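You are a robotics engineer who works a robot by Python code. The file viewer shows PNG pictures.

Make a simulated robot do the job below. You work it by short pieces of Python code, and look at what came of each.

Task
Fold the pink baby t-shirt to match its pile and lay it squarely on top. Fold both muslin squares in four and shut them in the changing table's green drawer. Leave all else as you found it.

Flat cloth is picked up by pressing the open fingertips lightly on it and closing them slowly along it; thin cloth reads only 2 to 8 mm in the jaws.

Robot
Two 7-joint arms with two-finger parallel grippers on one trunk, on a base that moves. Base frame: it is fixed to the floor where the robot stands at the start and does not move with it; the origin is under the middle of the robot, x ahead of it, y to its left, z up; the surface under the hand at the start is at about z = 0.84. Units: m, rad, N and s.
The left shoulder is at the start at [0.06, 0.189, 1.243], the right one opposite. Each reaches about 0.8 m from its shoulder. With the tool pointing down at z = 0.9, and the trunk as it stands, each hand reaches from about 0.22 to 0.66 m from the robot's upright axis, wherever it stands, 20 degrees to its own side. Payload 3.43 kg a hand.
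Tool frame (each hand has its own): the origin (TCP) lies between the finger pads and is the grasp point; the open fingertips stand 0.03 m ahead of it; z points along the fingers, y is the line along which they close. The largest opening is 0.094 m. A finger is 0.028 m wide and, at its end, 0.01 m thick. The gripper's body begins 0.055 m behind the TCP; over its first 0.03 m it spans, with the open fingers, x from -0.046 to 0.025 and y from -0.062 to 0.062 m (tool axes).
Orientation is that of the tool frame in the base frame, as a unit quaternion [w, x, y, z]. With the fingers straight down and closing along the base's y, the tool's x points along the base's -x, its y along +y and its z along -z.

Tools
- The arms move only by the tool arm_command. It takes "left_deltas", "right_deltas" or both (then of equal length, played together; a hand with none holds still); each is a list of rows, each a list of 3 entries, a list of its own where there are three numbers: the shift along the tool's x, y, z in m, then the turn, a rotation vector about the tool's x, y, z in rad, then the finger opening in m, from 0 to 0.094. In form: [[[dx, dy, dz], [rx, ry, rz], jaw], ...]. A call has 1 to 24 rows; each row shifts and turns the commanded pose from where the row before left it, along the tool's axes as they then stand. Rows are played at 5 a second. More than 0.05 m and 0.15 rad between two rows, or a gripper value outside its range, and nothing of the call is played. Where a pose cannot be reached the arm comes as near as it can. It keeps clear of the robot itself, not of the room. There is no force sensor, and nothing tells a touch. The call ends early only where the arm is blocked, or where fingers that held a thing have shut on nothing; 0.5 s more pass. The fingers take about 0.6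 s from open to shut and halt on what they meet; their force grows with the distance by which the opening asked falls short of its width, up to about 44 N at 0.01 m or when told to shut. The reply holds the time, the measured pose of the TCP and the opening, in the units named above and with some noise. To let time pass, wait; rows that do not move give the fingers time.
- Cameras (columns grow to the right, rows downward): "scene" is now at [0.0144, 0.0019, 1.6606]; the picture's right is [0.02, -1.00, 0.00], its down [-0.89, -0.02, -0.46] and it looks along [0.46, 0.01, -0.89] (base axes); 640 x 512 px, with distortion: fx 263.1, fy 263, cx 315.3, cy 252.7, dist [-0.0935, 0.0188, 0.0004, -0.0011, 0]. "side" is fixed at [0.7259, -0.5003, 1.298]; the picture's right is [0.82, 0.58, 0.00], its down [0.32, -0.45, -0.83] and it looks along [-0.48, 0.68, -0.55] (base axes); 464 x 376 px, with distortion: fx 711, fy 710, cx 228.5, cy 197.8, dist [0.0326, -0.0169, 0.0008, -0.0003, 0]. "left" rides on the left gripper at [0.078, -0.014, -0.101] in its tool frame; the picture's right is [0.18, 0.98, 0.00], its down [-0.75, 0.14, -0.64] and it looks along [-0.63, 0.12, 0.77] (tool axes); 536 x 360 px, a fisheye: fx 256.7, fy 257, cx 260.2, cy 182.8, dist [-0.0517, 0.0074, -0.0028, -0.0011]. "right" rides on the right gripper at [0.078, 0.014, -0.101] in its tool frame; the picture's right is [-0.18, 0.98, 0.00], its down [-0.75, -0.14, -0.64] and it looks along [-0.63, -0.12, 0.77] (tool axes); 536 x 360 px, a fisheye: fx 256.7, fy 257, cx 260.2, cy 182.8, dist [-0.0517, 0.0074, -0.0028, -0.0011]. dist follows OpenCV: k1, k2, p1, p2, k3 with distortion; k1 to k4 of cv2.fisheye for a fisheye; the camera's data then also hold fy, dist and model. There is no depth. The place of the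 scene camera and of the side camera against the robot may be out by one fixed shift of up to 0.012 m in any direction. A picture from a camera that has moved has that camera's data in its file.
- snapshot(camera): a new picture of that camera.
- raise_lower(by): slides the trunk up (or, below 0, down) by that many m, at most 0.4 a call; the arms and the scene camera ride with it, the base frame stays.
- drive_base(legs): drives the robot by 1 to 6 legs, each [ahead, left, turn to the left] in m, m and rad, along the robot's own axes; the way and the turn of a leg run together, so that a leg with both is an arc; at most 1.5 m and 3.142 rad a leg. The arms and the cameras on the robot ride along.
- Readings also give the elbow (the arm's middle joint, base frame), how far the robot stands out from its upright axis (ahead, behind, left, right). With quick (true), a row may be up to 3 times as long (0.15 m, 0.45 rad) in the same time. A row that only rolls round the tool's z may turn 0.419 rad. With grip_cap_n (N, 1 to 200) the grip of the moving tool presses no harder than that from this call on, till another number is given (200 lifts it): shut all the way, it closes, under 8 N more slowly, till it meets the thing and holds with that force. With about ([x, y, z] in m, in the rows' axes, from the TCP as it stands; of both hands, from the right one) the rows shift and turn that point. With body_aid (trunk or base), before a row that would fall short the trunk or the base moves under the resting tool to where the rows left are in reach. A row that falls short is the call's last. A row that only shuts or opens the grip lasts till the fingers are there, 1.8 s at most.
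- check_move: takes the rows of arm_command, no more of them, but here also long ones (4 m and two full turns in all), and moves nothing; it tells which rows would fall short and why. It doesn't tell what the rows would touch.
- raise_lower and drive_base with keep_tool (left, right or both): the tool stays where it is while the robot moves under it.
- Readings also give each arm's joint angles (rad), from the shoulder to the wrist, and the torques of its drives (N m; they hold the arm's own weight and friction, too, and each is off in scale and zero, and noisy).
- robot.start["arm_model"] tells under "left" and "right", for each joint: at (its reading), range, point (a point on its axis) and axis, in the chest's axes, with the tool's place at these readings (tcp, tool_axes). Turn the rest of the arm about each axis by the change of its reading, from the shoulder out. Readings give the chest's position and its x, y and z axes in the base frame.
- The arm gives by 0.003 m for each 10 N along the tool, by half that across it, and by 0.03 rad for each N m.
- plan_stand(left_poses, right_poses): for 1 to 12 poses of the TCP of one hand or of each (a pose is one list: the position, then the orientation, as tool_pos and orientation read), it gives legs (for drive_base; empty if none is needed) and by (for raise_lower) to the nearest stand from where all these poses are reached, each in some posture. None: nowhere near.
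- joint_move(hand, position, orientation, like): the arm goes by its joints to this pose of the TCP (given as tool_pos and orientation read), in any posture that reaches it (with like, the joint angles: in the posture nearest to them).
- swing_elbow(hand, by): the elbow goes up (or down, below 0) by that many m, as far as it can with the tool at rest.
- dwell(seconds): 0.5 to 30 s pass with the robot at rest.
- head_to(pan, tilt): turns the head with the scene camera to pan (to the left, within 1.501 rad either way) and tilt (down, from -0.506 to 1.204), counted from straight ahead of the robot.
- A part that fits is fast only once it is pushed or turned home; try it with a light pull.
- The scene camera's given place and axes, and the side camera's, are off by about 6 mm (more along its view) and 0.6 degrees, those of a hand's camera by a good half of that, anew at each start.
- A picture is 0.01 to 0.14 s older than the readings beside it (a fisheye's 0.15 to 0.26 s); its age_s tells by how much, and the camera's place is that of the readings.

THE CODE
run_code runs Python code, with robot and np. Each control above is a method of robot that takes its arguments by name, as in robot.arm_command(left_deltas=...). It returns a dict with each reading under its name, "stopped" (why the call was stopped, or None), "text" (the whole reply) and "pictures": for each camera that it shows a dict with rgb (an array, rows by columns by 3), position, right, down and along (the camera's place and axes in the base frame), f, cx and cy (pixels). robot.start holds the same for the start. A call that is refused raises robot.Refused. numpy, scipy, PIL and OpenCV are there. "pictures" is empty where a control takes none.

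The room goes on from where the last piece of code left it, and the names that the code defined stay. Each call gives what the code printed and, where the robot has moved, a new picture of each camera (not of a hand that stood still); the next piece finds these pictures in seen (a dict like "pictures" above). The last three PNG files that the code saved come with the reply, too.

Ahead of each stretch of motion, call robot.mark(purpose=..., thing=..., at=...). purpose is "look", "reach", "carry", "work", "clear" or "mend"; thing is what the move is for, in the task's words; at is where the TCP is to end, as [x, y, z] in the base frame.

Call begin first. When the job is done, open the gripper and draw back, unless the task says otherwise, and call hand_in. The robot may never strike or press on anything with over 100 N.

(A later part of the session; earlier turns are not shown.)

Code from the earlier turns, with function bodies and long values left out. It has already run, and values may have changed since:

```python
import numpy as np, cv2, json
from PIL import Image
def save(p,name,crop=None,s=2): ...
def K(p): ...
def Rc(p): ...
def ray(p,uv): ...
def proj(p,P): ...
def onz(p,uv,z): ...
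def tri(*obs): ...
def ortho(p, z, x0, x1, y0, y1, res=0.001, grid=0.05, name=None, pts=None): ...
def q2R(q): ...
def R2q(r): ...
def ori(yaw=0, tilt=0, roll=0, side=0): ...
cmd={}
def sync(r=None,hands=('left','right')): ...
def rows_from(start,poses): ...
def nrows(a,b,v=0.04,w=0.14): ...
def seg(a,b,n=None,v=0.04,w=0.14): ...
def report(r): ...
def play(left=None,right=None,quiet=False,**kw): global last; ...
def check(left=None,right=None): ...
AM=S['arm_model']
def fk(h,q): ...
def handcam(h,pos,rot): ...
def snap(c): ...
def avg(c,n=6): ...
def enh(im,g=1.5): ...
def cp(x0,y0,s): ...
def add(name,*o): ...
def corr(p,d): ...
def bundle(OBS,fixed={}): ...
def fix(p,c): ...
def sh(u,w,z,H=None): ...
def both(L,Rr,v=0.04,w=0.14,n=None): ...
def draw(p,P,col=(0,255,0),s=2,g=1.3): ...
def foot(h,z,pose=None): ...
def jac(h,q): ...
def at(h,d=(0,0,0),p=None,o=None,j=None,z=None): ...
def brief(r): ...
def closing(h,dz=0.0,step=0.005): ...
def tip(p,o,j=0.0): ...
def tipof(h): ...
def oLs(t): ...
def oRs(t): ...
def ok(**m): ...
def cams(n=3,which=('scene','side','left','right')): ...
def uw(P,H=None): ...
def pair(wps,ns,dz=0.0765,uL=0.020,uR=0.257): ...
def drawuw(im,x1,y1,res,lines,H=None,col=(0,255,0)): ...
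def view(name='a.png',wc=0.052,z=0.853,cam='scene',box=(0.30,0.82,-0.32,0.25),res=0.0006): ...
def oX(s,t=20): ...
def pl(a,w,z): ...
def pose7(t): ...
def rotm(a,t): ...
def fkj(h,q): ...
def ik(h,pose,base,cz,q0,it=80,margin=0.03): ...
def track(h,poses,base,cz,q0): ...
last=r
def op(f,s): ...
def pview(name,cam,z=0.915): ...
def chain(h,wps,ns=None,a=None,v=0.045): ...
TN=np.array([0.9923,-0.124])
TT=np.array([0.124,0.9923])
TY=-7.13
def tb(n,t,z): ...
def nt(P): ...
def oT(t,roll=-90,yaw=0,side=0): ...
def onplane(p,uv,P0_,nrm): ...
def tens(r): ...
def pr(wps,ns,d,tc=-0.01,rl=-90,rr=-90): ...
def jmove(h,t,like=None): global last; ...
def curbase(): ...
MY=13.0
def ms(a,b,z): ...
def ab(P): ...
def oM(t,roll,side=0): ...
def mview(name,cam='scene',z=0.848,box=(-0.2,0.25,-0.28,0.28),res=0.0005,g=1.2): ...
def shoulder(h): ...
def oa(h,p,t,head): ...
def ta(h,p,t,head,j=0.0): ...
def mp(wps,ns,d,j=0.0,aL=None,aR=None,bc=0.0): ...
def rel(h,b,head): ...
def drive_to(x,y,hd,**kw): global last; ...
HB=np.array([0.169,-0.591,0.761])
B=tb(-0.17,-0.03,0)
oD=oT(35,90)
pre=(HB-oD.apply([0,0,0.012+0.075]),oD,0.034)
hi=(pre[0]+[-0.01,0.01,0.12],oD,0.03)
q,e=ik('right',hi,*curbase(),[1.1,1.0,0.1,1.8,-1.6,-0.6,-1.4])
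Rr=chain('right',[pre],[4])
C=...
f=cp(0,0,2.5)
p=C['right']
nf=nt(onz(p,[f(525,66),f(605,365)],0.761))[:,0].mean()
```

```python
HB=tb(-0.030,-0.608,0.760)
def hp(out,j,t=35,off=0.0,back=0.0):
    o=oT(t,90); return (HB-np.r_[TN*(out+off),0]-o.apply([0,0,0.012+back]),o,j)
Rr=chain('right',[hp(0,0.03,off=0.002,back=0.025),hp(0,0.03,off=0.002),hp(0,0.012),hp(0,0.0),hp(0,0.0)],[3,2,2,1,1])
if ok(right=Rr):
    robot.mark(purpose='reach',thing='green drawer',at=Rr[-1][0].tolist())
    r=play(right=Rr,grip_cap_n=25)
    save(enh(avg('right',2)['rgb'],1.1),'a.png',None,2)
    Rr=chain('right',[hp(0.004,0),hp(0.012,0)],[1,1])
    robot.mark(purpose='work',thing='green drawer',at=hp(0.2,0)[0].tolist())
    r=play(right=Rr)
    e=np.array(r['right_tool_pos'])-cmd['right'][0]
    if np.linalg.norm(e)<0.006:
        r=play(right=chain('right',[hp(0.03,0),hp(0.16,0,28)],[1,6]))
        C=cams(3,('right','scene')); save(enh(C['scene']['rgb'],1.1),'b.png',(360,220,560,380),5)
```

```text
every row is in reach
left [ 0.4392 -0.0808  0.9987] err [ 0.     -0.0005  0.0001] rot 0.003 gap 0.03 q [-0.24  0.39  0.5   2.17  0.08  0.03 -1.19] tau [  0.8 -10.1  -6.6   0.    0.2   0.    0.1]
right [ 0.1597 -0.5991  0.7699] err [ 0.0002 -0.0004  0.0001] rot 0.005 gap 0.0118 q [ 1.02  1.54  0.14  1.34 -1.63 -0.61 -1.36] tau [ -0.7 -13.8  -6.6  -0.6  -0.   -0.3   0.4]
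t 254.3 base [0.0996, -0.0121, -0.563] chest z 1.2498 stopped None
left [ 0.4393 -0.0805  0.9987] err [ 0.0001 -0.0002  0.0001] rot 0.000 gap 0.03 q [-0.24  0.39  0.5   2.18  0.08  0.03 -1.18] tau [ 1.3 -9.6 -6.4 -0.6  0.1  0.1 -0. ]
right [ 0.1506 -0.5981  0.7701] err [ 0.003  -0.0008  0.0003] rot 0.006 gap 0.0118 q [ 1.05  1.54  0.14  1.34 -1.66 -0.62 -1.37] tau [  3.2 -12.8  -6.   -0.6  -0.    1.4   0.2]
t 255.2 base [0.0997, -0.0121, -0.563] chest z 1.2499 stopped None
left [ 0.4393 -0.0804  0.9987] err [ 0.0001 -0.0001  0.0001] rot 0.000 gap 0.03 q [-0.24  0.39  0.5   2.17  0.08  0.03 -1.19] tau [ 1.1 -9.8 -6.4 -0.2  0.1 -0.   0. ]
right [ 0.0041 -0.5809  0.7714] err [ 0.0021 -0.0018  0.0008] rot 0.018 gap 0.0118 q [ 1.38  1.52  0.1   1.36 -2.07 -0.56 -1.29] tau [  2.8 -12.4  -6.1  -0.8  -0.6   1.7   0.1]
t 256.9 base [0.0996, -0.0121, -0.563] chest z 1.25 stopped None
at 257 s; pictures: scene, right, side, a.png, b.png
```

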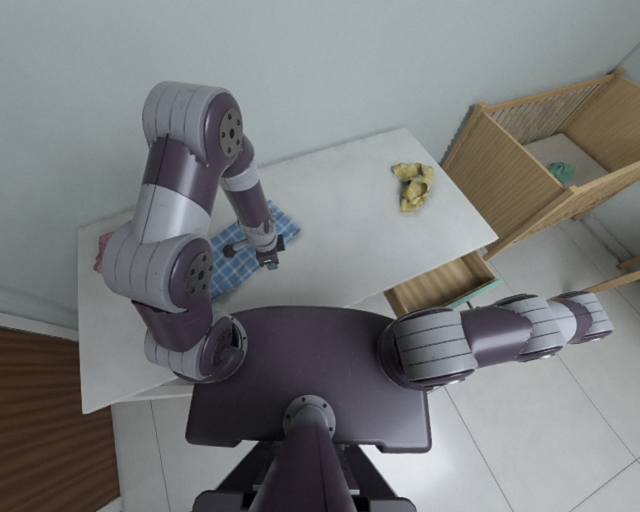

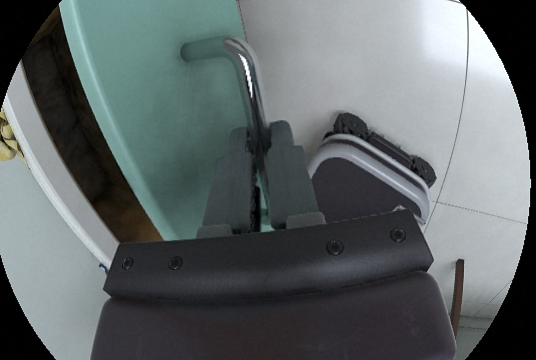

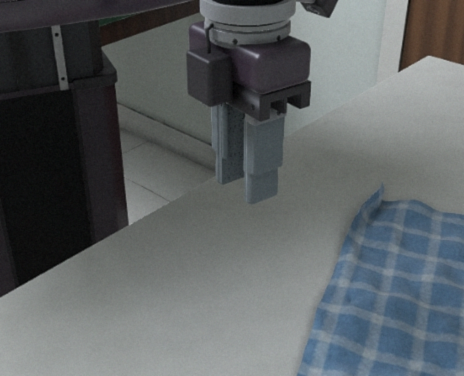

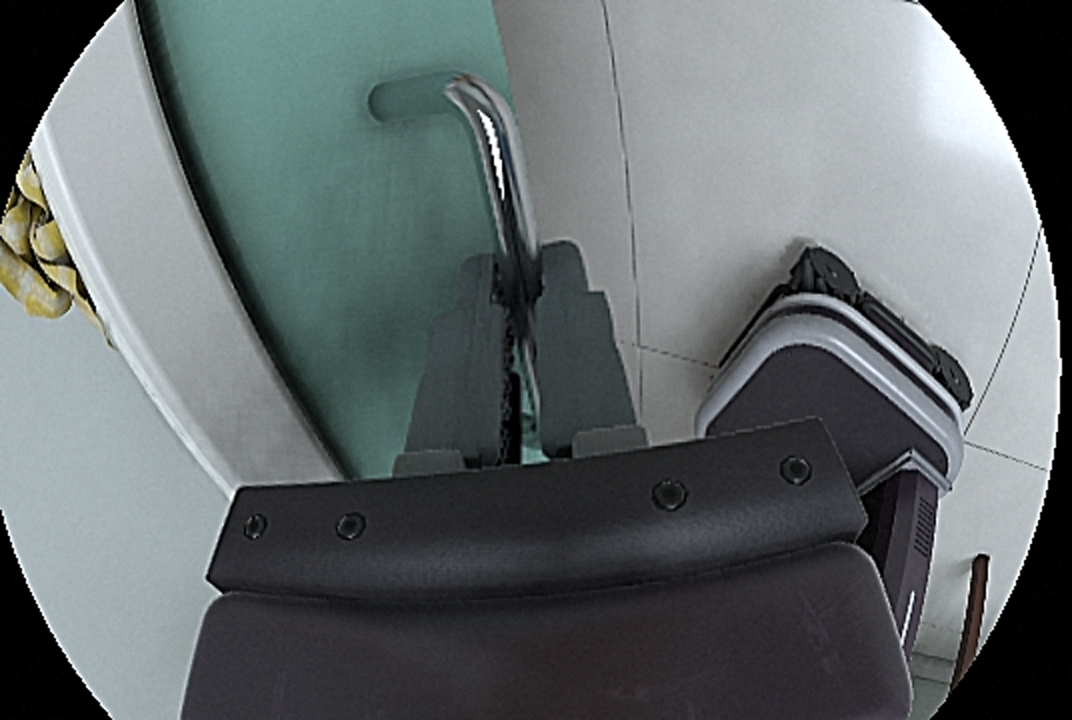

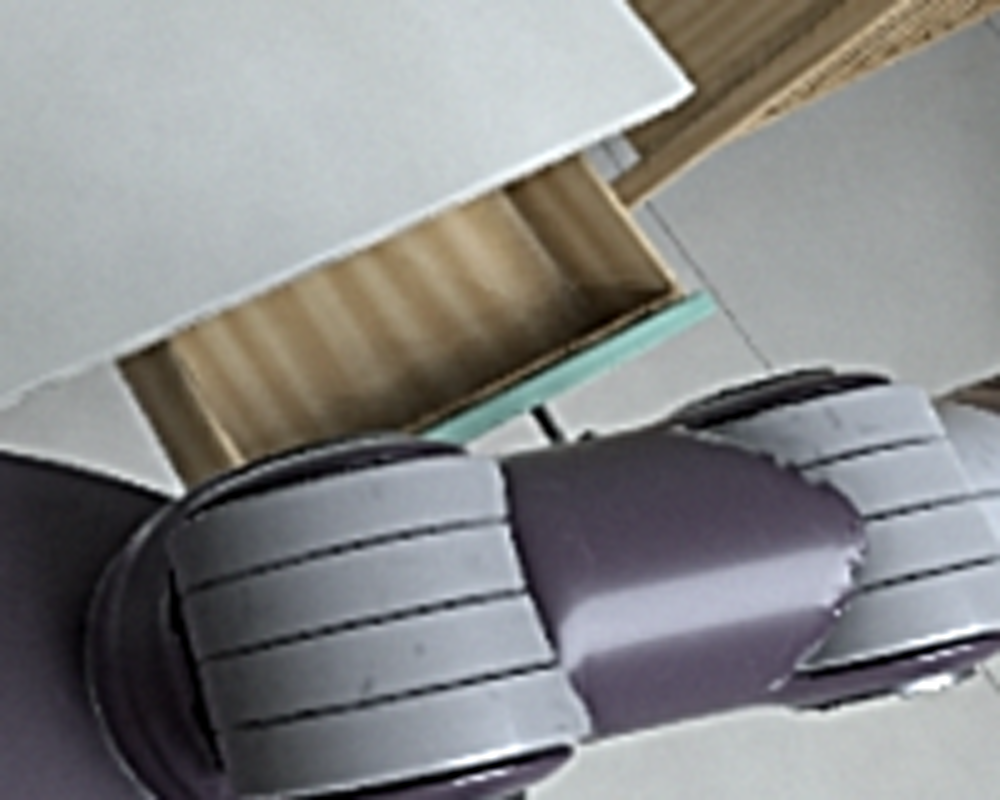

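```python
C=cams(3)
save(enh(C['scene']['rgb'],1.2),'s.png',None,2)
save(enh(C['right']['rgb'],1.2),'r.png',None,2)
save(enh(C['side']['rgb'],1.2),'d.png',None,2)
report(last)
print(last['text'])
```

```text
left [ 0.4393 -0.0804  0.9987] err [ 0.0001 -0.0001  0.0001] rot 0.000 gap 0.03 q [-0.24  0.39  0.5   2.17  0.08  0.03 -1.19] tau [ 1.1 -9.8 -6.4 -0.2  0.1 -0.   0. ]
right [ 0.0041 -0.5809  0.7714] err [ 0.0021 -0.0018  0.0008] rot 0.018 gap 0.0118 q [ 1.38  1.52  0.1   1.36 -2.07 -0.56 -1.29] tau [  2.8 -12.4  -6.1  -0.8  -0.6   1.7   0.1]
t 256.9 base [0.0996, -0.0121, -0.563] chest z 1.25 stopped None
time: 256.9
left_tool_pos: [0.4393, -0.0804, 0.9987]
left_orientation: [0.025, 0.814, 0.58, 0.003]
left_finger_gap: 0.03
left_joint angles: [-0.236, 0.387, 0.501, 2.173, 0.084, 0.028, -1.189]
left_joint torques: [1.14, -9.75, -6.44, -0.25, 0.11, -0.05, 0.03]
left_elbow: [0.3918, -0.0301, 1.4711]
right_tool_pos: [0.0041, -0.5809, 0.7714]
right_orientation: [0.165, -0.644, 0.723, -0.187]
right_finger_gap: 0.0118
right_joint angles: [1.381, 1.524, 0.105, 1.358, -2.066, -0.562, -1.292]
right_joint torques: [2.75, -12.45, -6.08, -0.79, -0.61, 1.72, 0.1]
right_elbow: [-0.0669, -0.496, 1.2139]
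right joints allow a turn about the tool's z of: [4.189, -1.745]
trunk travel left (down, up): [-0.815, 0.175]
robot x, y, heading: [0.0996, -0.0121, -0.563]
stands out: [0.37, 0.26, 0.27, 0.66]
chest position: [0.0982, -0.0131, 1.25]
chest axes: [[0.8459, -0.5334, -0.0014], [0.5334, 0.8459, 0.001], [0.0006, -0.0016, 1.0]]
head pan, tilt: [0.024, 1.093]
at 257 s; pictures: s.png, r.png, d.png
```

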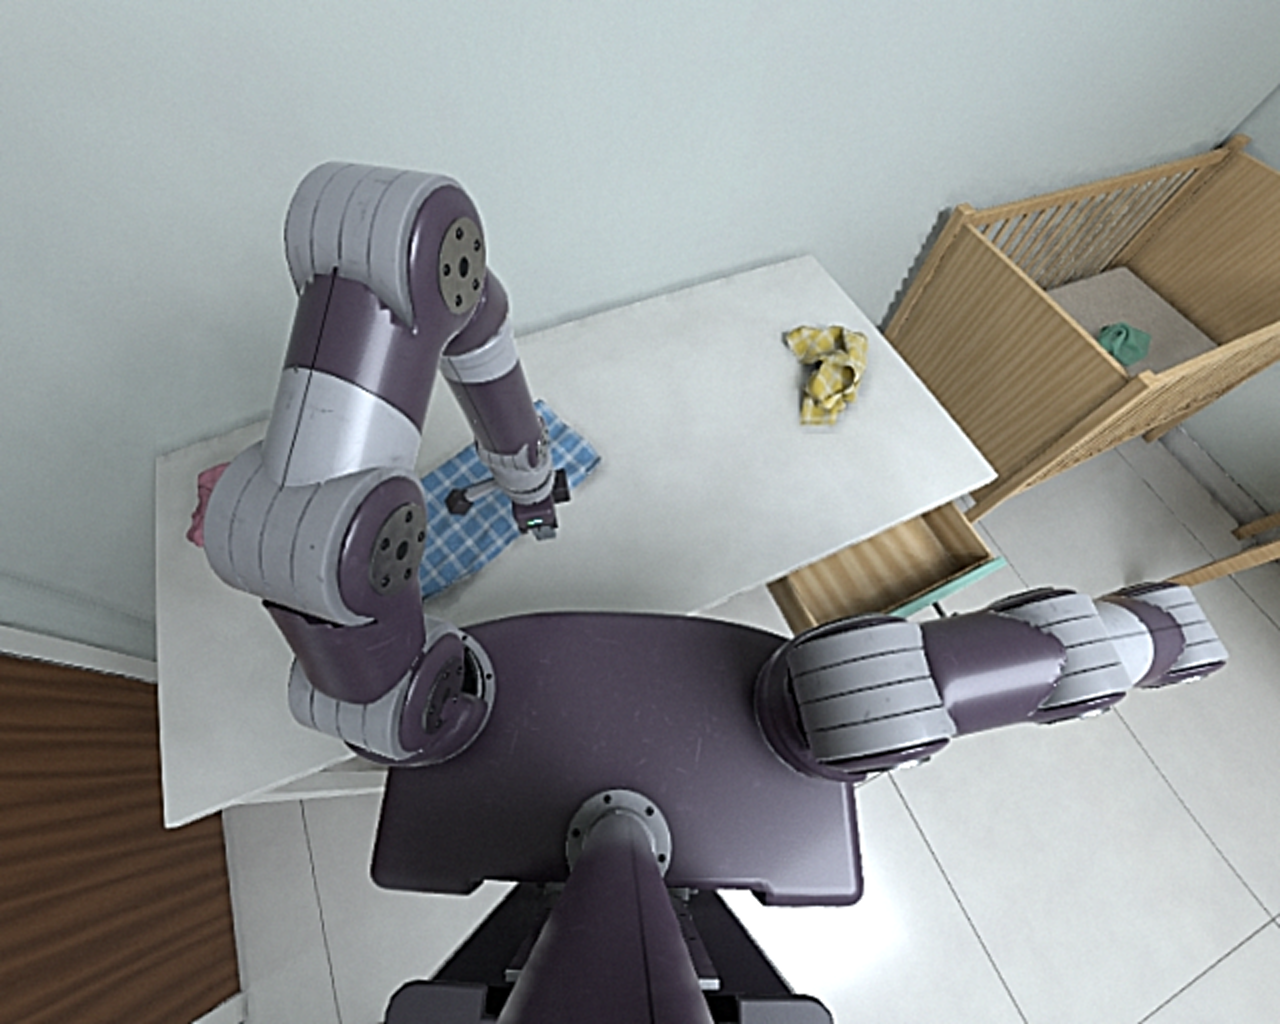

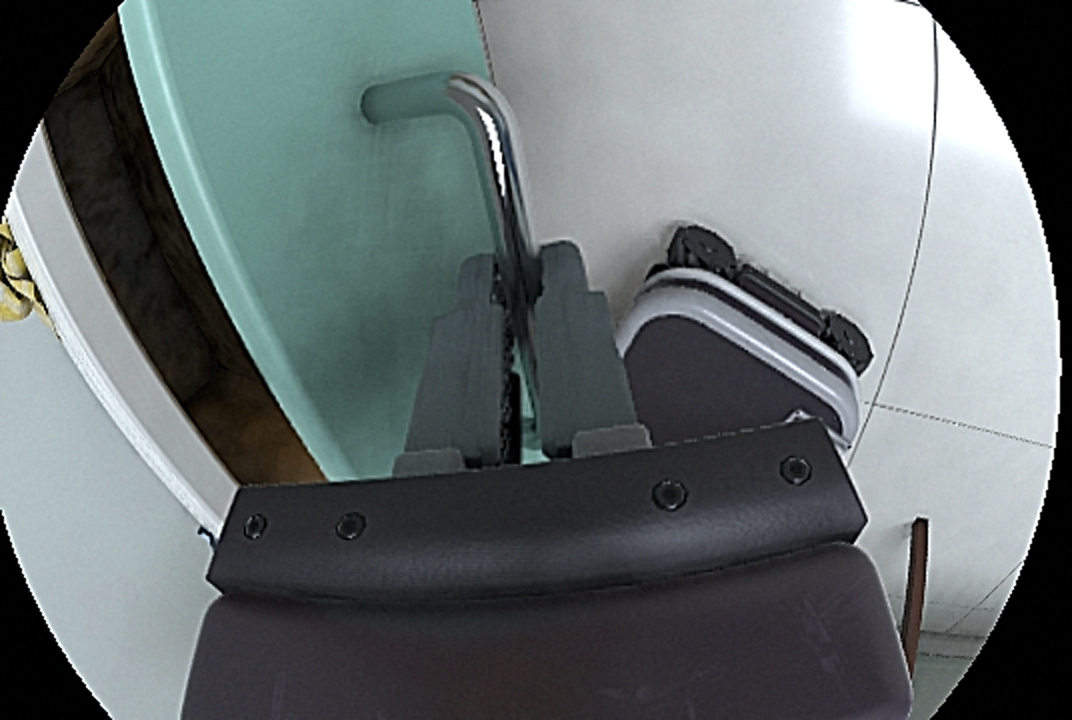

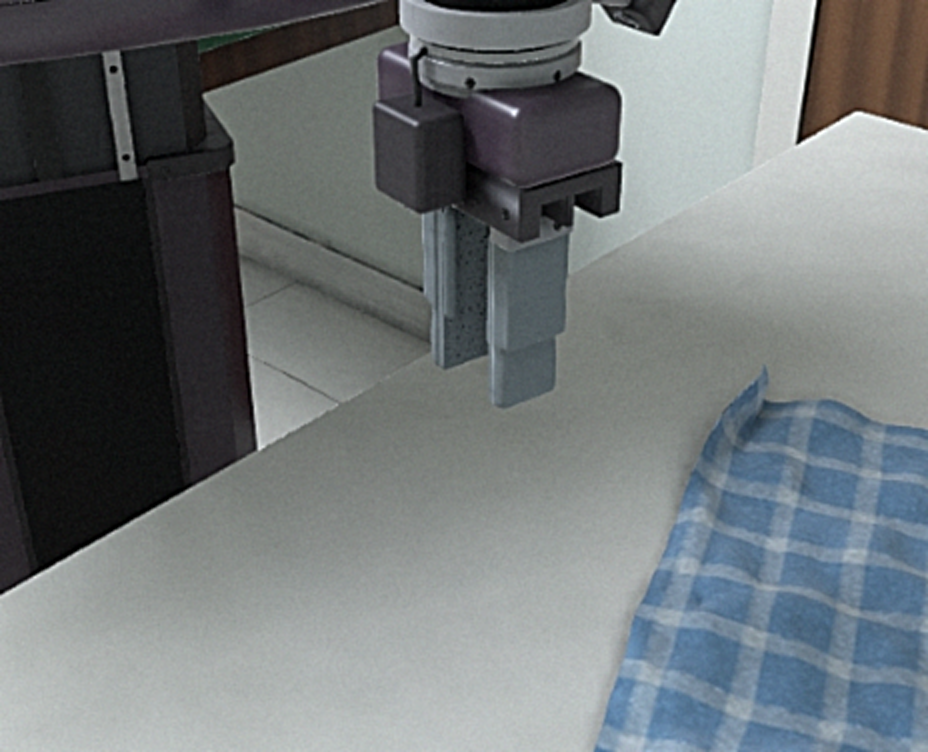

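```python
print(ok(right=chain('right',[hp(0.30,0,22)],[14])))
robot.mark(purpose='work',thing='green drawer',at=[float(a) for a in hp(0.28,0,22)[0]])
for o,t in ((0.20,26),(0.22,25),(0.24,24)):
    r=play(right=chain('right',[hp(o,0,t)],[3 if o==0.20 else 2]),quiet=True)
    e=np.array(r['right_tool_pos'])-cmd['right'][0]; en=e[:2]@TN
    print(o,'err n %.4f'%en,e,r['right_finger_gap'],np.round(r['right_joint torques'],1))
    if en>0.005: break
report(r)
```

```text
every row is in reach
True
0.2 err n 0.0035 [ 0.0032 -0.002   0.0013] 0.0118 [  3.4 -12.2  -5.9  -0.6  -0.7   1.6   0.3]
0.22 err n 0.0031 [ 0.0029 -0.0021  0.0012] 0.0118 [  4.  -12.6  -5.9  -1.   -0.6   1.9   0.2]
0.24 err n 0.0021 [ 0.0019 -0.0021  0.0012] 0.0118 [  3.9 -12.2  -5.4  -0.4  -0.9   1.7   0.2]
left [ 0.4398 -0.0808  0.9986] err [ 0.0006 -0.0005  0.    ] rot 0.000 gap 0.03 q [-0.24  0.39  0.5   2.17  0.08  0.03 -1.19] tau [ 1.4 -9.5 -6.3  0.   0.2 -0.  -0. ]
right [-0.0748 -0.5713  0.7722] err [ 0.0019 -0.0021  0.0012] rot 0.012 gap 0.0118 q [ 1.54  1.54  0.05  1.31 -2.32 -0.56 -1.18] tau [  3.9 -12.2  -5.4  -0.4  -0.9   1.7   0.2]
t 259.5 base [0.0996, -0.0121, -0.563] chest z 1.25 stopped None
at 260 s; pictures: scene, right, side
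```

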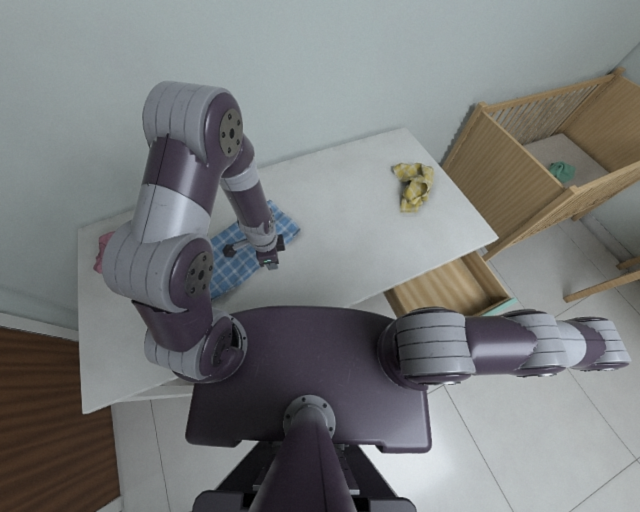

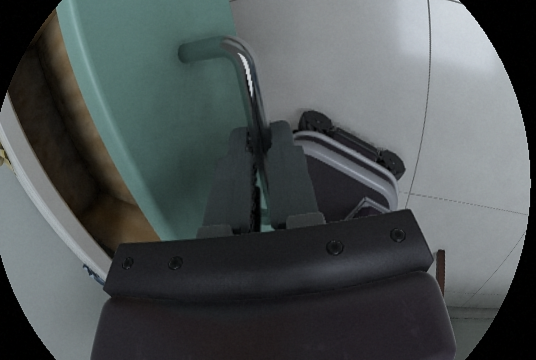

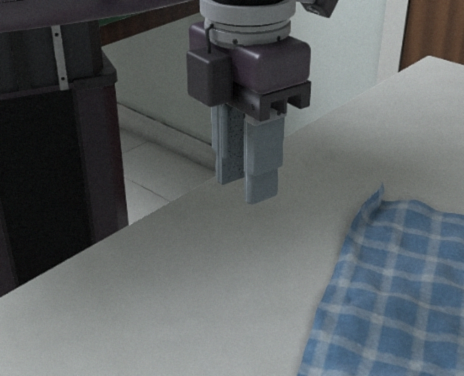

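```python
print(ok(right=chain('right',[hp(0.315,0,22)],[6])))
robot.mark(purpose='work',thing='green drawer',at=[float(a) for a in hp(0.315,0,22)[0]])
for o,t in ((0.255,23),(0.27,23),(0.285,22),(0.30,22),(0.315,22)):
    r=play(right=chain('right',[hp(o,0,t)],[1]),quiet=True)
    e=np.array(r['right_tool_pos'])-cmd['right'][0]; en=e[:2]@TN
    print(o,'err n %.4f'%en,e,r['right_finger_gap'],np.round(r['right_joint torques'],1))
    if en>0.005 or r['right_joint torques'][0]>7: break
report(r)
```

```text
every row is in reach
True
0.255 err n 0.0020 [ 0.0018 -0.0021  0.0016] 0.0118 [  3.7 -12.8  -6.3  -1.2  -0.9   1.8   0.3]
0.27 err n 0.0025 [ 0.0022 -0.0025  0.0016] 0.0118 [  4.1 -11.6  -5.4  -0.8  -1.1   1.7   0.1]
0.285 err n 0.0025 [ 0.0022 -0.0024  0.0016] 0.0118 [  4.1 -12.7  -5.9  -1.   -1.1   1.6   0.2]
0.3 err n 0.0025 [ 0.0022 -0.0027  0.0017] 0.0118 [  4.8 -12.2  -5.5  -0.7  -1.2   1.5   0.2]
0.315 err n 0.0025 [ 0.0022 -0.0027  0.0016] 0.0118 [  4.4 -12.4  -6.6  -1.4  -1.6   1.4   0.4]
left [ 0.4392 -0.0807  0.9987] err [ 0.     -0.0004  0.0001] rot 0.002 gap 0.03 q [-0.24  0.39  0.5   2.17  0.08  0.03 -1.19] tau [ 1.2 -9.7 -6.1 -0.2  0.2  0.   0. ]
right [-0.1485 -0.5627  0.7727] err [ 0.0022 -0.0027  0.0016] rot 0.011 gap 0.0118 q [ 1.68  1.61 -0.01  1.19 -2.56 -0.64 -1.07] tau [  4.4 -12.4  -6.6  -1.4  -1.6   1.4   0.4]
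t 262.5 base [0.0996, -0.0121, -0.563] chest z 1.25 stopped None
at 263 s; pictures: scene, right, side
```

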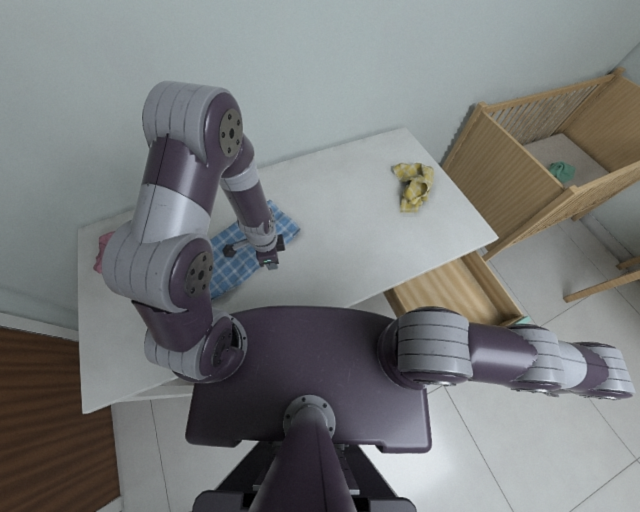

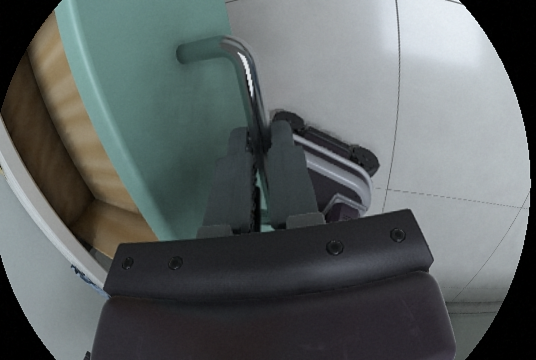

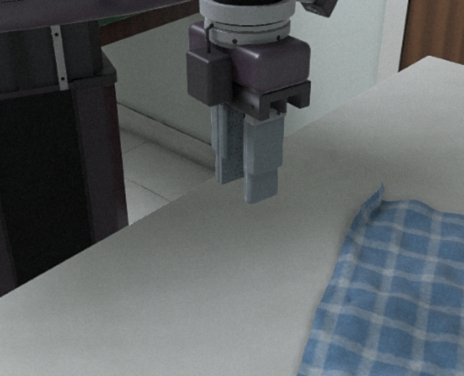

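```python
C=cams(4,('scene','right'))
save(enh(C['right']['rgb'],1.5),'r.png',(0,0,260,360),3)
save(enh(C['scene']['rgb'],1.2),'s.png',(360,220,560,360),6)
print(C['right']['position'],nt(C['right']['position']))
```

```text
[-0.2085 -0.6295  0.8618] [[-0.3983 -0.6841  0.8618]]
at 263 s; pictures: r.png, s.png
```

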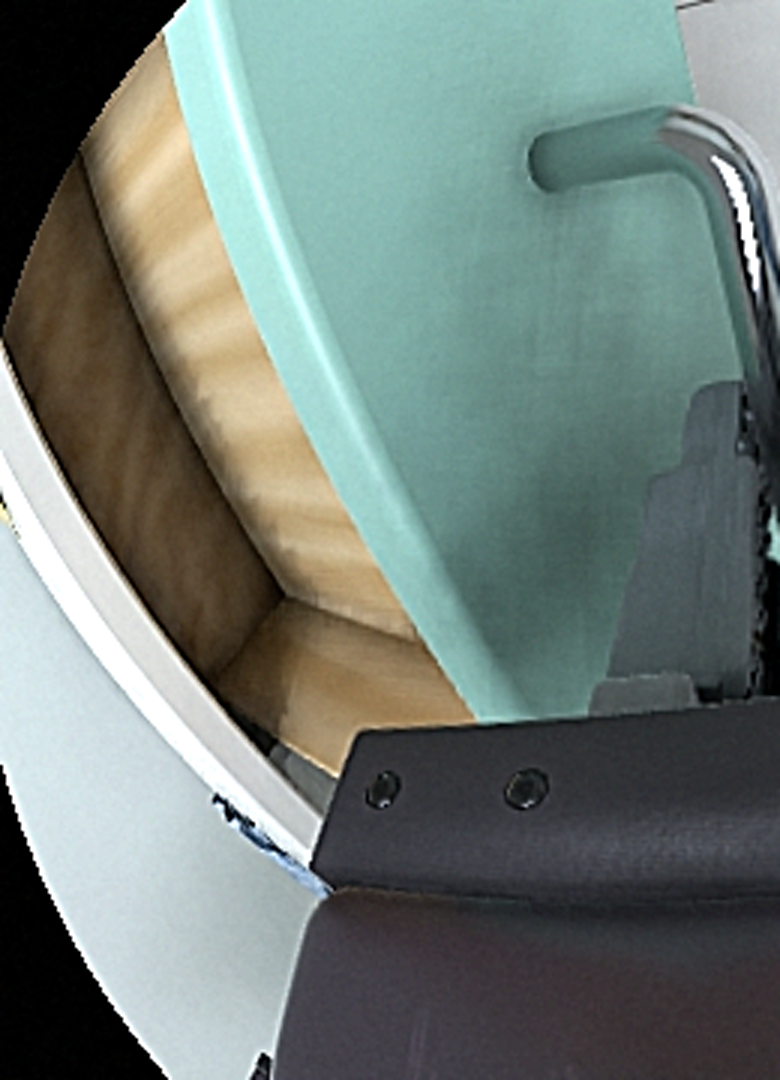

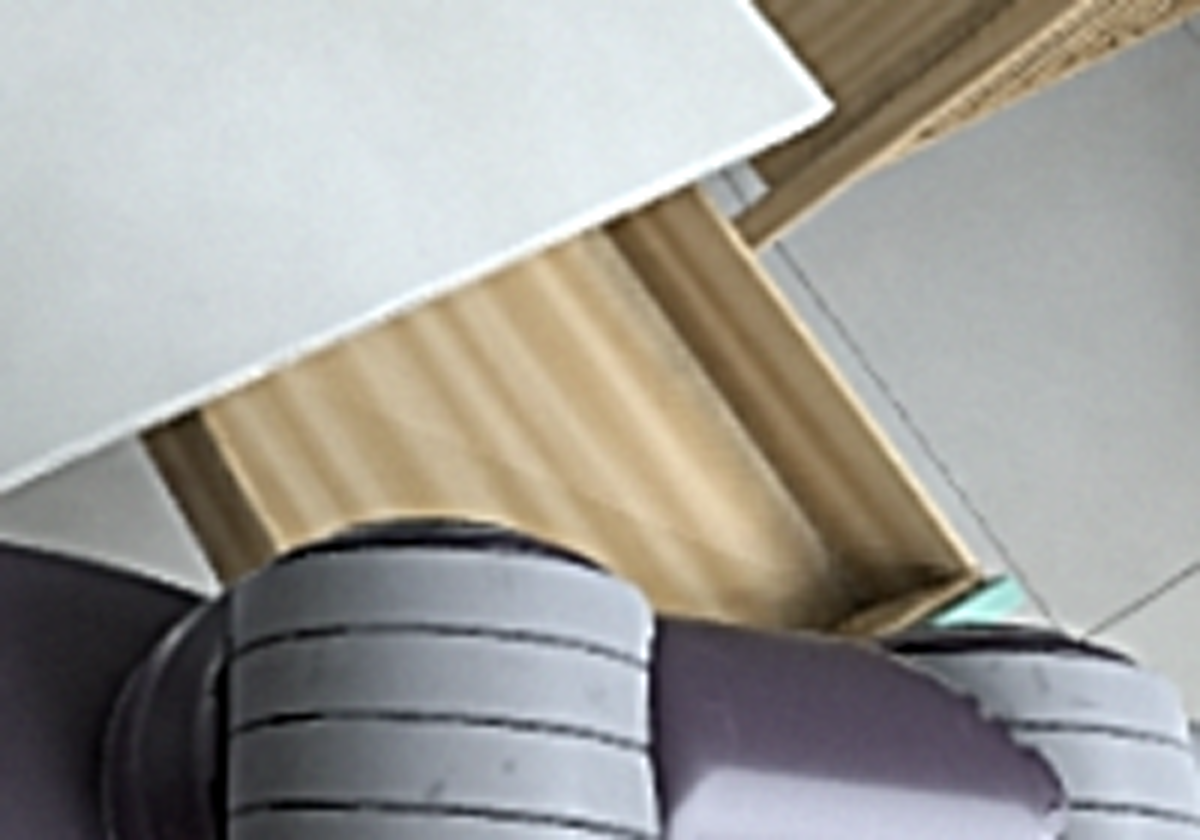

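```python
S=C['scene'];Rc=C['right']
f=cp(360,220,6)
for z in (0.80,0.808,0.815):
    print('rim z',z,'right rim',nt(onz(S,[f(700,188),f(972,570)],z)).round(3).tolist(),'left rim',nt(onz(S,[f(207,412),f(278,545)],z)).round(3).tolist())
for z in (0.70,0.71,0.72,0.73):
    print('floor z',z,nt(onz(S,[f(605,230),f(825,560)],z)).round(3).tolist(),'left bottom',nt(onz(S,[f(142,435),f(218,580)],z)).round(3).tolist())
g=cp(0,0,3)
for z in (0.70,0.71,0.72,0.73):
    print('back corner z',z,nt(onz(Rc,[g(287,597),g(80,152),g(415,642)],z)).round(3).tolist())
print('front top', nt(onz(Rc,[g(165,35),g(478,718)],0.815)).round(3).tolist())
print('table edge', nt(onz(S,[f(0,490),f(830,105)],0.8445)).round(3).tolist())
```

```text
Traceback (most recent call last):
  File "code83", line 4, in <module>
    print('rim z',z,'right rim',nt(onz(S,[f(700,188),f(972,570)],z)).round(3).tolist(),'left rim',nt(onz(S,[f(207,412),f(278,545)],z)).round(3).tolist())
                                   ~~~^^^^^^^^^^^^^^^^^^^^^^^^^^^^^
  File "code2", line 38, in onz
    d=ray(p,uv); o=np.array(p['position']); return o+d*((z-o[2])/d[:,2:3])
  File "code2", line 21, in ray
    d=d@Rc(p); return d/np.linalg.norm(d,axis=1,keepdims=True)
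        ~~^^^
TypeError: 'dict' object is not callable
at 263 s; pictures: none, as the robot has not moved
```

```python
def Rc(p): return np.array([p['right'],p['down'],p['along']],float)
S_=C['scene'];RC_=C['right']
f_=cp(360,220,6)
for z in (0.80,0.808,0.815):
    print('rim z',z,'right rim',nt(onz(S_,[f_(700,188),f_(972,570)],z)).round(3).tolist(),'left rim',nt(onz(S_,[f_(207,412),f_(278,545)],z)).round(3).tolist())
for z in (0.70,0.71,0.72,0.73):
    print('floor z',z,nt(onz(S_,[f_(605,230),f_(825,560)],z)).round(3).tolist(),'left bottom',nt(onz(S_,[f_(142,435),f_(218,580)],z)).round(3).tolist())
g_=cp(0,0,3)
for z in (0.70,0.71,0.72,0.73):
    print('back corner z',z,nt(onz(RC_,[g_(287,597),g_(80,152),g_(415,642)],z)).round(3).tolist())
print('front top', nt(onz(RC_,[g_(165,35),g_(478,718)],0.815)).round(3).tolist())
print('table edge', nt(onz(S_,[f_(0,490),f_(830,105)],0.8445)).round(3).tolist())
print([k for k in ('S','f','g') if k in globals()], type(S))
```

```text
rim z 0.8 right rim [[-0.003, -0.794, 0.8], [-0.275, -0.789, 0.8]] left rim [[-0.002, -0.416, 0.8], [-0.087, -0.413, 0.8]]
rim z 0.808 right rim [[-0.004, -0.787, 0.808], [-0.273, -0.782, 0.808]] left rim [[-0.004, -0.412, 0.808], [-0.088, -0.409, 0.808]]
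rim z 0.815 right rim [[-0.006, -0.781, 0.815], [-0.273, -0.776, 0.815]] left rim [[-0.005, -0.409, 0.815], [-0.089, -0.406, 0.815]]
floor z 0.7 [[0.017, -0.793, 0.7], [-0.238, -0.786, 0.7]] left bottom [[0.02, -0.413, 0.7], [-0.082, -0.41, 0.7]]
floor z 0.71 [[0.015, -0.785, 0.71], [-0.237, -0.778, 0.71]] left bottom [[0.018, -0.409, 0.71], [-0.083, -0.406, 0.71]]
floor z 0.72 [[0.013, -0.777, 0.72], [-0.236, -0.77, 0.72]] left bottom [[0.016, -0.405, 0.72], [-0.083, -0.402, 0.72]]
floor z 0.73 [[0.011, -0.769, 0.73], [-0.236, -0.762, 0.73]] left bottom [[0.014, -0.401, 0.73], [-0.084, -0.398, 0.73]]
back corner z 0.7 [[0.146, -0.411, 0.7], [0.138, -0.796, 0.7], [-0.03, -0.413, 0.7]]
back corner z 0.71 [[0.112, -0.428, 0.71], [0.105, -0.789, 0.71], [-0.053, -0.43, 0.71]]
back corner z 0.72 [[0.079, -0.445, 0.72], [0.072, -0.782, 0.72], [-0.076, -0.446, 0.72]]
back corner z 0.73 [[0.045, -0.462, 0.73], [0.038, -0.775, 0.73], [-0.099, -0.463, 0.73]]
front top [[-0.298, -0.716, 0.815], [-0.296, -0.586, 0.815]]
table edge [[-0.004, -0.27, 0.844], [0.001, -0.877, 0.844]]
['S', 'f'] <class 'dict'>
at 263 s; pictures: none, as the robot has not moved
```

```python
import types
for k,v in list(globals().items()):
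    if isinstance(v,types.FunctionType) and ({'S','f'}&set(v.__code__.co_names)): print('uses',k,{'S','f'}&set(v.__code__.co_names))
print(np.round(AM['right']['range'],2).tolist()); print(np.round(AM['left']['range'],2).tolist())
B,cz=curbase(); print(B,cz,nt([B[0],B[1],0]))
qL=np.array(last['left_joint angles']); qR=np.array(last['right_joint angles'])
PL=tip(ms(0.075,0.002,0.843),ori(MY),0.04); PR=tip(ms(-0.09,0.002,0.843),ori(MY),0.04)
print('L',*[np.round(a,2) for a in ik('left',PL,B,cz,qL)])
for q0 in ([0.3,0.4,0,1.8,0,0.3,0],[0.3,0.4,-0.5,1.8,0,0.3,0],[0.3,0.4,0,1.8,-2.8,-0.3,-1],qR):
    print('R',*[np.round(a,3) for a in ik('right',PR,B,cz,q0)])
# continuous way
P0=hp(0.315,0.03,22,back=0.075)
W=chain('right',[P0,(tb(-0.33,-0.56,0.97),ori(TY-10,10,70),0.03),(tb(0.0,-0.42,1.02),ori(TY,0,40),0.04),at('right',p=PR[0]+[0,0,0.10],o=PR[1],j=0.04),PR])
print(len(W))
for q,e in track('right',W,B,cz,qR): print(np.round(q,2),round(e,4))
```

```text
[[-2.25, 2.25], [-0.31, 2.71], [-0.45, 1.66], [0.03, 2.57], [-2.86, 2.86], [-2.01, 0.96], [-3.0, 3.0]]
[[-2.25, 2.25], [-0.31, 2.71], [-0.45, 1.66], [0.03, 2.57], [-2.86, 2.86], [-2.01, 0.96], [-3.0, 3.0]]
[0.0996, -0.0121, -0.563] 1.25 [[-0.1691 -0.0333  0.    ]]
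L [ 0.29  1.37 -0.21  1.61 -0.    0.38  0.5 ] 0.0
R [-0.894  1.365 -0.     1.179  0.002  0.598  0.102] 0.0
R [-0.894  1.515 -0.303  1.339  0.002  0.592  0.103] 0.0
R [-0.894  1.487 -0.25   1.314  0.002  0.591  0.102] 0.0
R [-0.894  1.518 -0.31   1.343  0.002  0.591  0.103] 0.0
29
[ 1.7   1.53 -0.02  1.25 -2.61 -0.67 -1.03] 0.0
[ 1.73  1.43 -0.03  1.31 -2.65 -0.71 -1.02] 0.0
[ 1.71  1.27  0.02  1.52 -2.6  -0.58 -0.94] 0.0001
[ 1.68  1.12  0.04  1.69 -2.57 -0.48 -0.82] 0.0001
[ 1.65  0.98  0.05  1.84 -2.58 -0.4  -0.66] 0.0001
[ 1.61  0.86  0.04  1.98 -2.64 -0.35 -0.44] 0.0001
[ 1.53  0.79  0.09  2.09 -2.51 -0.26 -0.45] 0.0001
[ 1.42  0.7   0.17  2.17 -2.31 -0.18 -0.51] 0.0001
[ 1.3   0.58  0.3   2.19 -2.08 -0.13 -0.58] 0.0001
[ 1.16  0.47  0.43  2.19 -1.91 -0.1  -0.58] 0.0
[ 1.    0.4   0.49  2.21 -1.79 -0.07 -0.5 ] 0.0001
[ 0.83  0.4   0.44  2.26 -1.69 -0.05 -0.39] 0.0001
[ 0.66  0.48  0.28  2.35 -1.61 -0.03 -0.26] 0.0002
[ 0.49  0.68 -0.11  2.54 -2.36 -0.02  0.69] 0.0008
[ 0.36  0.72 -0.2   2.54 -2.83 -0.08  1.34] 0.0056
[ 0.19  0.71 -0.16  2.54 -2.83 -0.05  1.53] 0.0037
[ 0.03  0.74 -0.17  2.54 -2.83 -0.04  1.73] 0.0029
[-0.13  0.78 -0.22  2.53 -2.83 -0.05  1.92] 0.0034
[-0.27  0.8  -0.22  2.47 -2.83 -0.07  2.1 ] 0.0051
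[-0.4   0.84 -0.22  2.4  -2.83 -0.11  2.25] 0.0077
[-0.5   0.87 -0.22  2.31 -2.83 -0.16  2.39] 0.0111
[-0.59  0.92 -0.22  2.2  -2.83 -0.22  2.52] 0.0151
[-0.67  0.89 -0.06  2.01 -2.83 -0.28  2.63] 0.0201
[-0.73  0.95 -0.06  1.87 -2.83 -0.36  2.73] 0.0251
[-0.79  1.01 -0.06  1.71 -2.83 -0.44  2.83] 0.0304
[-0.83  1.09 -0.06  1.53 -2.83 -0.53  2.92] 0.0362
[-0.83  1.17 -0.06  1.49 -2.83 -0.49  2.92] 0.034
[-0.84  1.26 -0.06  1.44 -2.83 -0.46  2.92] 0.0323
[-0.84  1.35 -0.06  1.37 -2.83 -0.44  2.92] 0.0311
at 263 s; pictures: none, as the robot has not moved
```

```python
OUT=0.315
Rr_=[hp(OUT,0.015,22),hp(OUT,0.028,22),hp(OUT,0.03,22)]+chain('right',[hp(OUT,0.03,22,back=0.075),(tb(-0.33,-0.56,0.93),ori(TY-5,12,75),0.035),(tb(-0.24,-0.50,1.01),ori(TY-10,5,55),0.04)],[2,3,3],a=hp(OUT,0.03,22))
L_=chain('left',[tip(ms(0.075,0.002,0.955),ori(MY),0.04)],[len(Rr_)])
print(ok(left=L_,right=Rr_))
print([np.round(q,2) for q,e in track('left',L_,B,cz,qL)][::3])
```

```text
Traceback (most recent call last):
  File "code86", line 4, in <module>
    print(ok(left=L_,right=Rr_))
          ~~^^^^^^^^^^^^^^^^^^^
  File "code13", line 4, in ok
    t=check(**m)['text']; return t.strip().startswith('every row is in reach')
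      ~~~~~^^^^^
  File "code3", line 52, in check
    r=robot.check_move(**a); print(r['text'][:900]); return r
Refused: give rows for one hand, or as many for the one as for the other
at 263 s; pictures: none, as the robot has not moved
```

```python
def pad(L,Rr):
    n=max(len(L),len(Rr)); return dict(left=list(L)+[L[-1]]*(n-len(L)),right=list(Rr)+[Rr[-1]]*(n-len(Rr)))
print(len(L_),len(Rr_), cmd['left'][1].as_euler('zyx',degrees=True), ori(MY).as_euler('zyx',degrees=True))
m=pad(L_,Rr_); print(ok(**m))
print([np.round(q,2) for q,e in track('left',L_,B,cz,qL)][::3])
```

```text
15 12 [-70.9059   1.9425 177.8649] [ 167.    0. -180.]
every row is in reach
True
[array([-0.2 ,  0.45,  0.43,  2.17,  0.03,  0.04, -1.03]), array([-0.05,  0.51,  0.38,  2.08, -0.02,  0.12, -0.7 ]), array([ 0.07,  0.59,  0.34,  1.96, -0.02,  0.22, -0.39]), array([ 0.16,  0.68,  0.29,  1.82, -0.02,  0.33, -0.07]), array([ 0.24,  0.79,  0.23,  1.66, -0.01,  0.46,  0.27])]
at 263 s; pictures: scene, side
```

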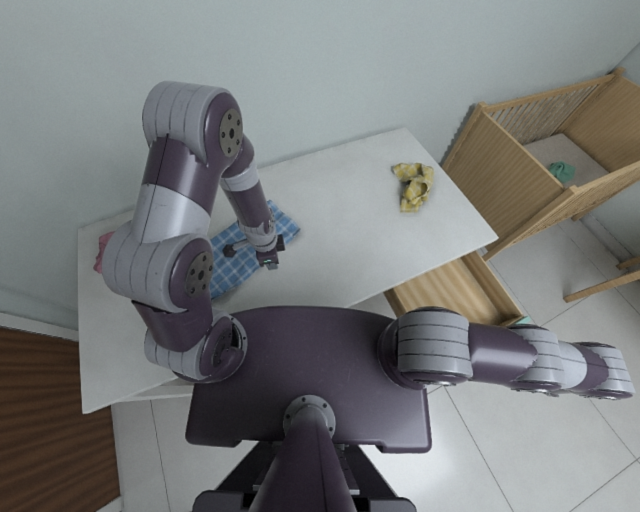

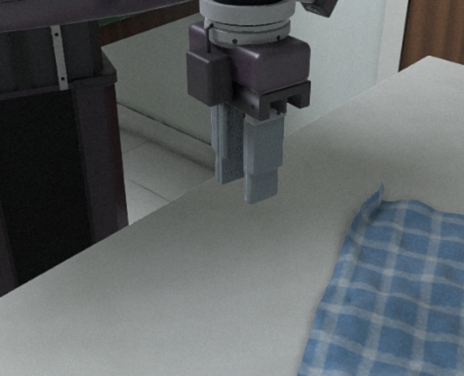

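```python
robot.mark(purpose='clear',thing='green drawer',at=[float(a) for a in Rr_[-1][0]])
r=play(**m,grip_cap_n=200)
PRh=tip(ms(-0.10,0.002,0.965),ori(MY),0.04)
qq,e=ik('right',PRh,B,cz,[-0.89,1.1,0,1.4,0,0.5,0.1]); print(qq,e)
robot.mark(purpose='reach',thing='blue muslin square',at=[float(a) for a in PRh[0]])
r=jmove('right',PRh,qq)
```

```text
left [ 0.6836 -0.0008  0.9849] err [ 0.001   0.0004 -0.0001] rot 0.004 gap 0.039 q [0.3  0.82 0.26 1.49 0.   0.58 0.49] tau [  0.9 -16.1  -8.7  -1.8   0.2   0.    0.1]
right [-0.0277 -0.4665  1.0098] err [ 0.001  -0.0001 -0.0002] rot 0.002 gap 0.0408 q [ 1.36  0.61  0.04  2.4  -2.38 -0.13 -0.19] tau [ -0.3 -10.4  -5.8  -1.2  -0.1  -0.1   0. ]
t 266.0 base [0.0996, -0.0121, -0.563] chest z 1.2454 stopped None
[-0.896   1.0371 -0.0226  1.4356  0.0018  0.6927  0.1047] 2.2100880413401564e-05
left [ 0.6839 -0.0002  0.9847] err [ 0.0013  0.001  -0.0003] rot 0.003 gap 0.039 q [0.3  0.8  0.26 1.5  0.   0.58 0.49] tau [  0.4 -15.4  -8.9  -2.    0.2   0.1   0.1]
right [ 0.5117 -0.0406  0.9948] err [-0.0004 -0.0001 -0.0002] rot 0.005 gap 0.0408 q [-0.9   1.06 -0.12  1.49  0.    0.71  0.12] tau [ -0.5 -16.1  -9.4  -3.8  -0.1   0.    0. ]
t 270.5 base [0.0996, -0.0121, -0.563] chest z 1.2408 stopped None
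at 270 s; pictures: scene, right, left, side
```

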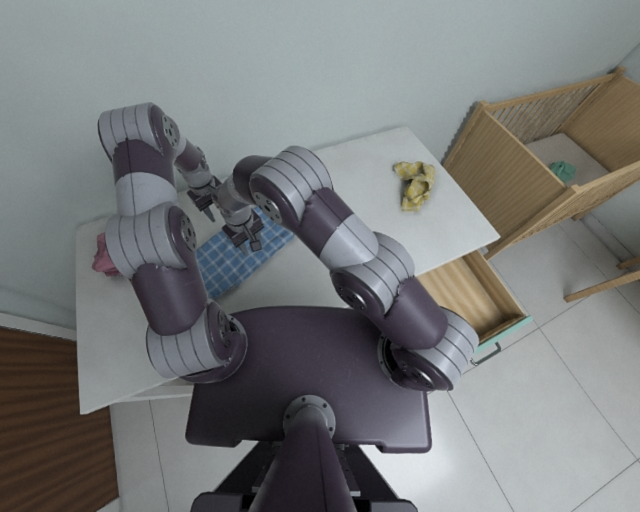

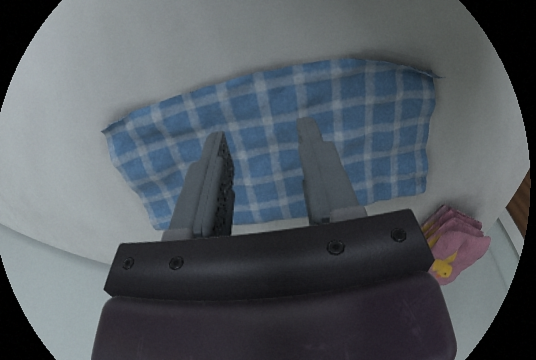

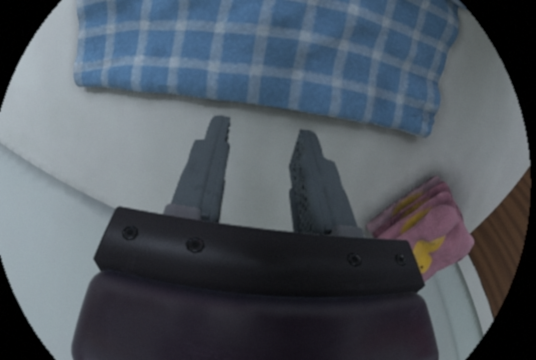

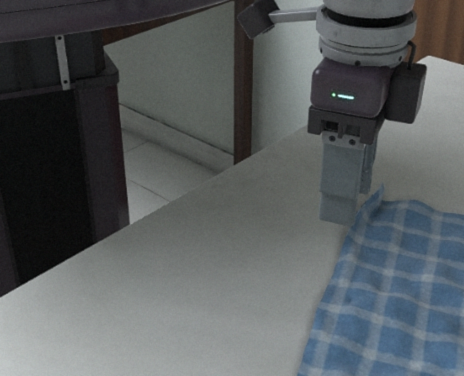

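```python
C=cams(3)
mview('a.png','right',z=0.849,box=(-0.17,0.15,-0.26,0.26))
mview('b.png','left',z=0.849,box=(-0.17,0.15,-0.26,0.26))
mview('c.png','side',z=0.849,box=(-0.17,0.15,-0.26,0.26))
```

```text
at 270 s; pictures: a.png, b.png, c.png
```

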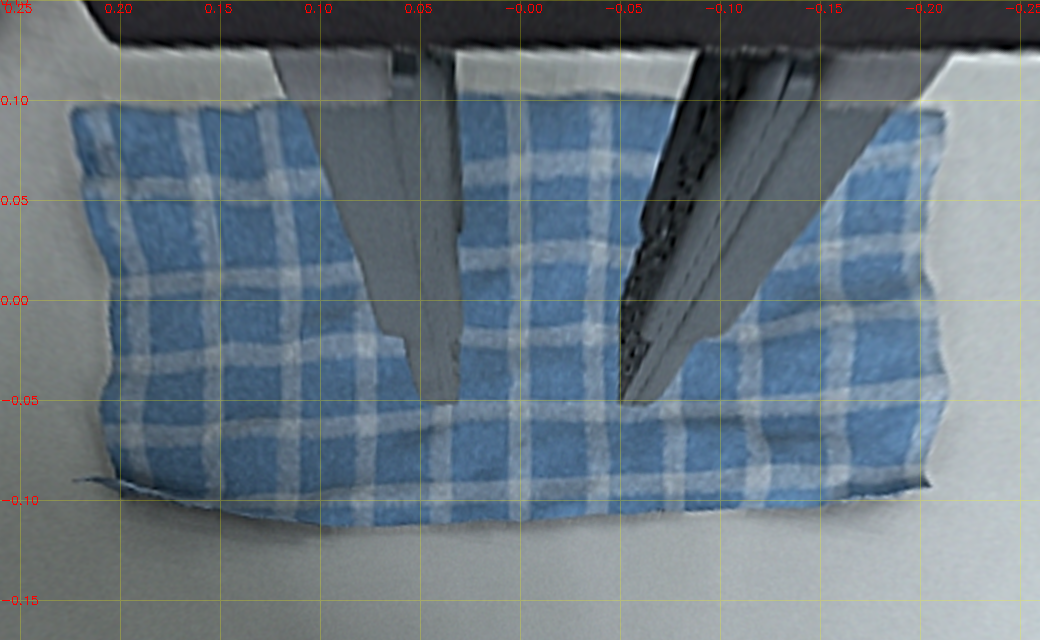

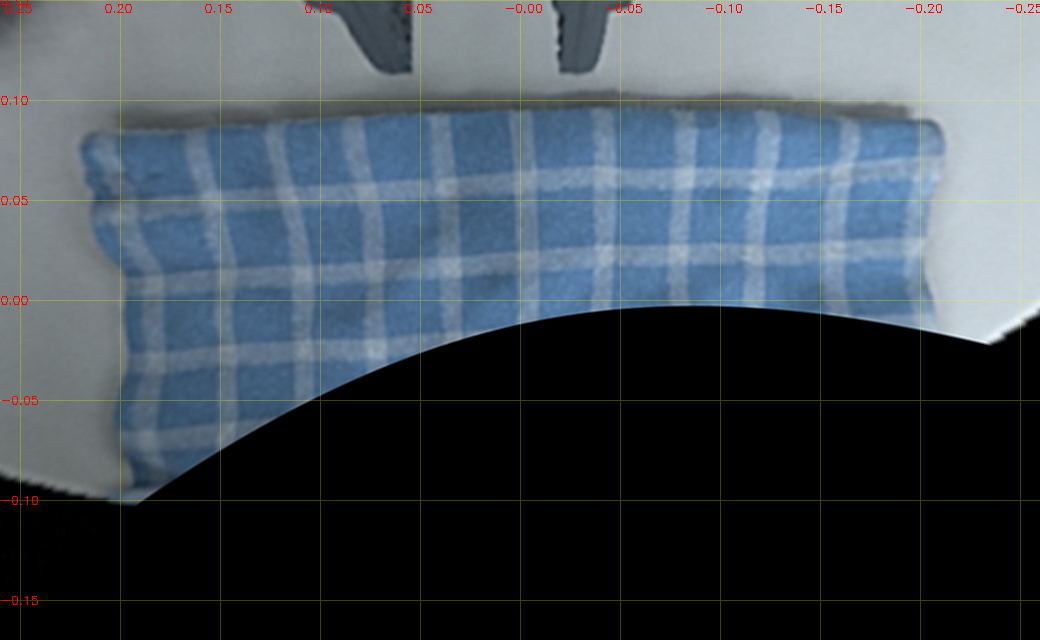

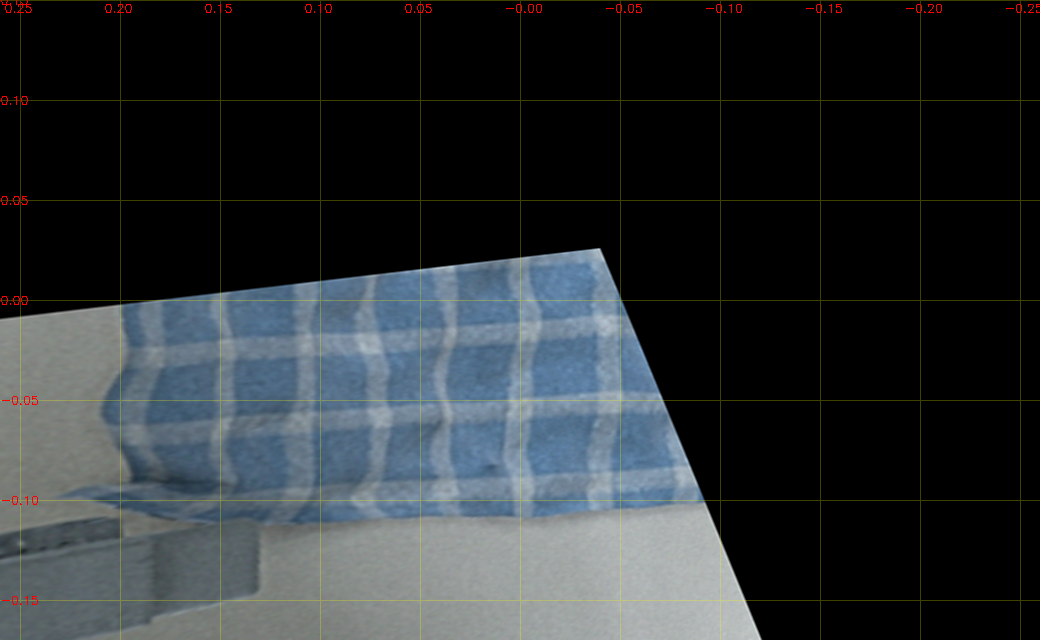

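```python
bm=-0.002
GL=tip(ms(0.082,bm,0.8435),ori(MY),0.04); GR=tip(ms(-0.083,bm,0.8435),ori(MY),0.04)
up=lambda P,dz:(P[0]+np.array([0,0,dz]),P[1],P[2])
m=pad(chain('left',[up(GL,0.015),GL],[3,2]),chain('right',[up(GR,0.015),GR],[3,2]))
if ok(**m):
    robot.mark(purpose='reach',thing='blue muslin square',at=[float(a) for a in GR[0]])
    r=play(**m); brief(r)
```

```text
every row is in reach
left [ 0.6907 -0.0042  0.8739] err [ 0.0004 -0.0007  0.0004] rot 0.003 gap 0.039 q [0.3  1.1  0.29 1.29 0.   0.46 0.49] tau [  0.9 -16.5  -8.8  -1.7   0.2   0.1   0.1]
right [ 0.53   -0.0409  0.8752] err [ 0.0004 -0.0003  0.0017] rot 0.001 gap 0.0379 q [-0.89  1.39 -0.08  1.2   0.    0.63  0.1 ] tau [ -0.5 -15.   -9.   -3.3  -0.1   0.    0.1]
t 273.3 base [0.0996, -0.0121, -0.563] chest z 1.2408 stopped None
l z 0.8739 dz +0.0004 tau [-16.5  -8.8  -1.7] | r z 0.8752 dz +0.0017 tau [-15.   -9.   -3.3]
at 273 s; pictures: scene, right, left, side
```

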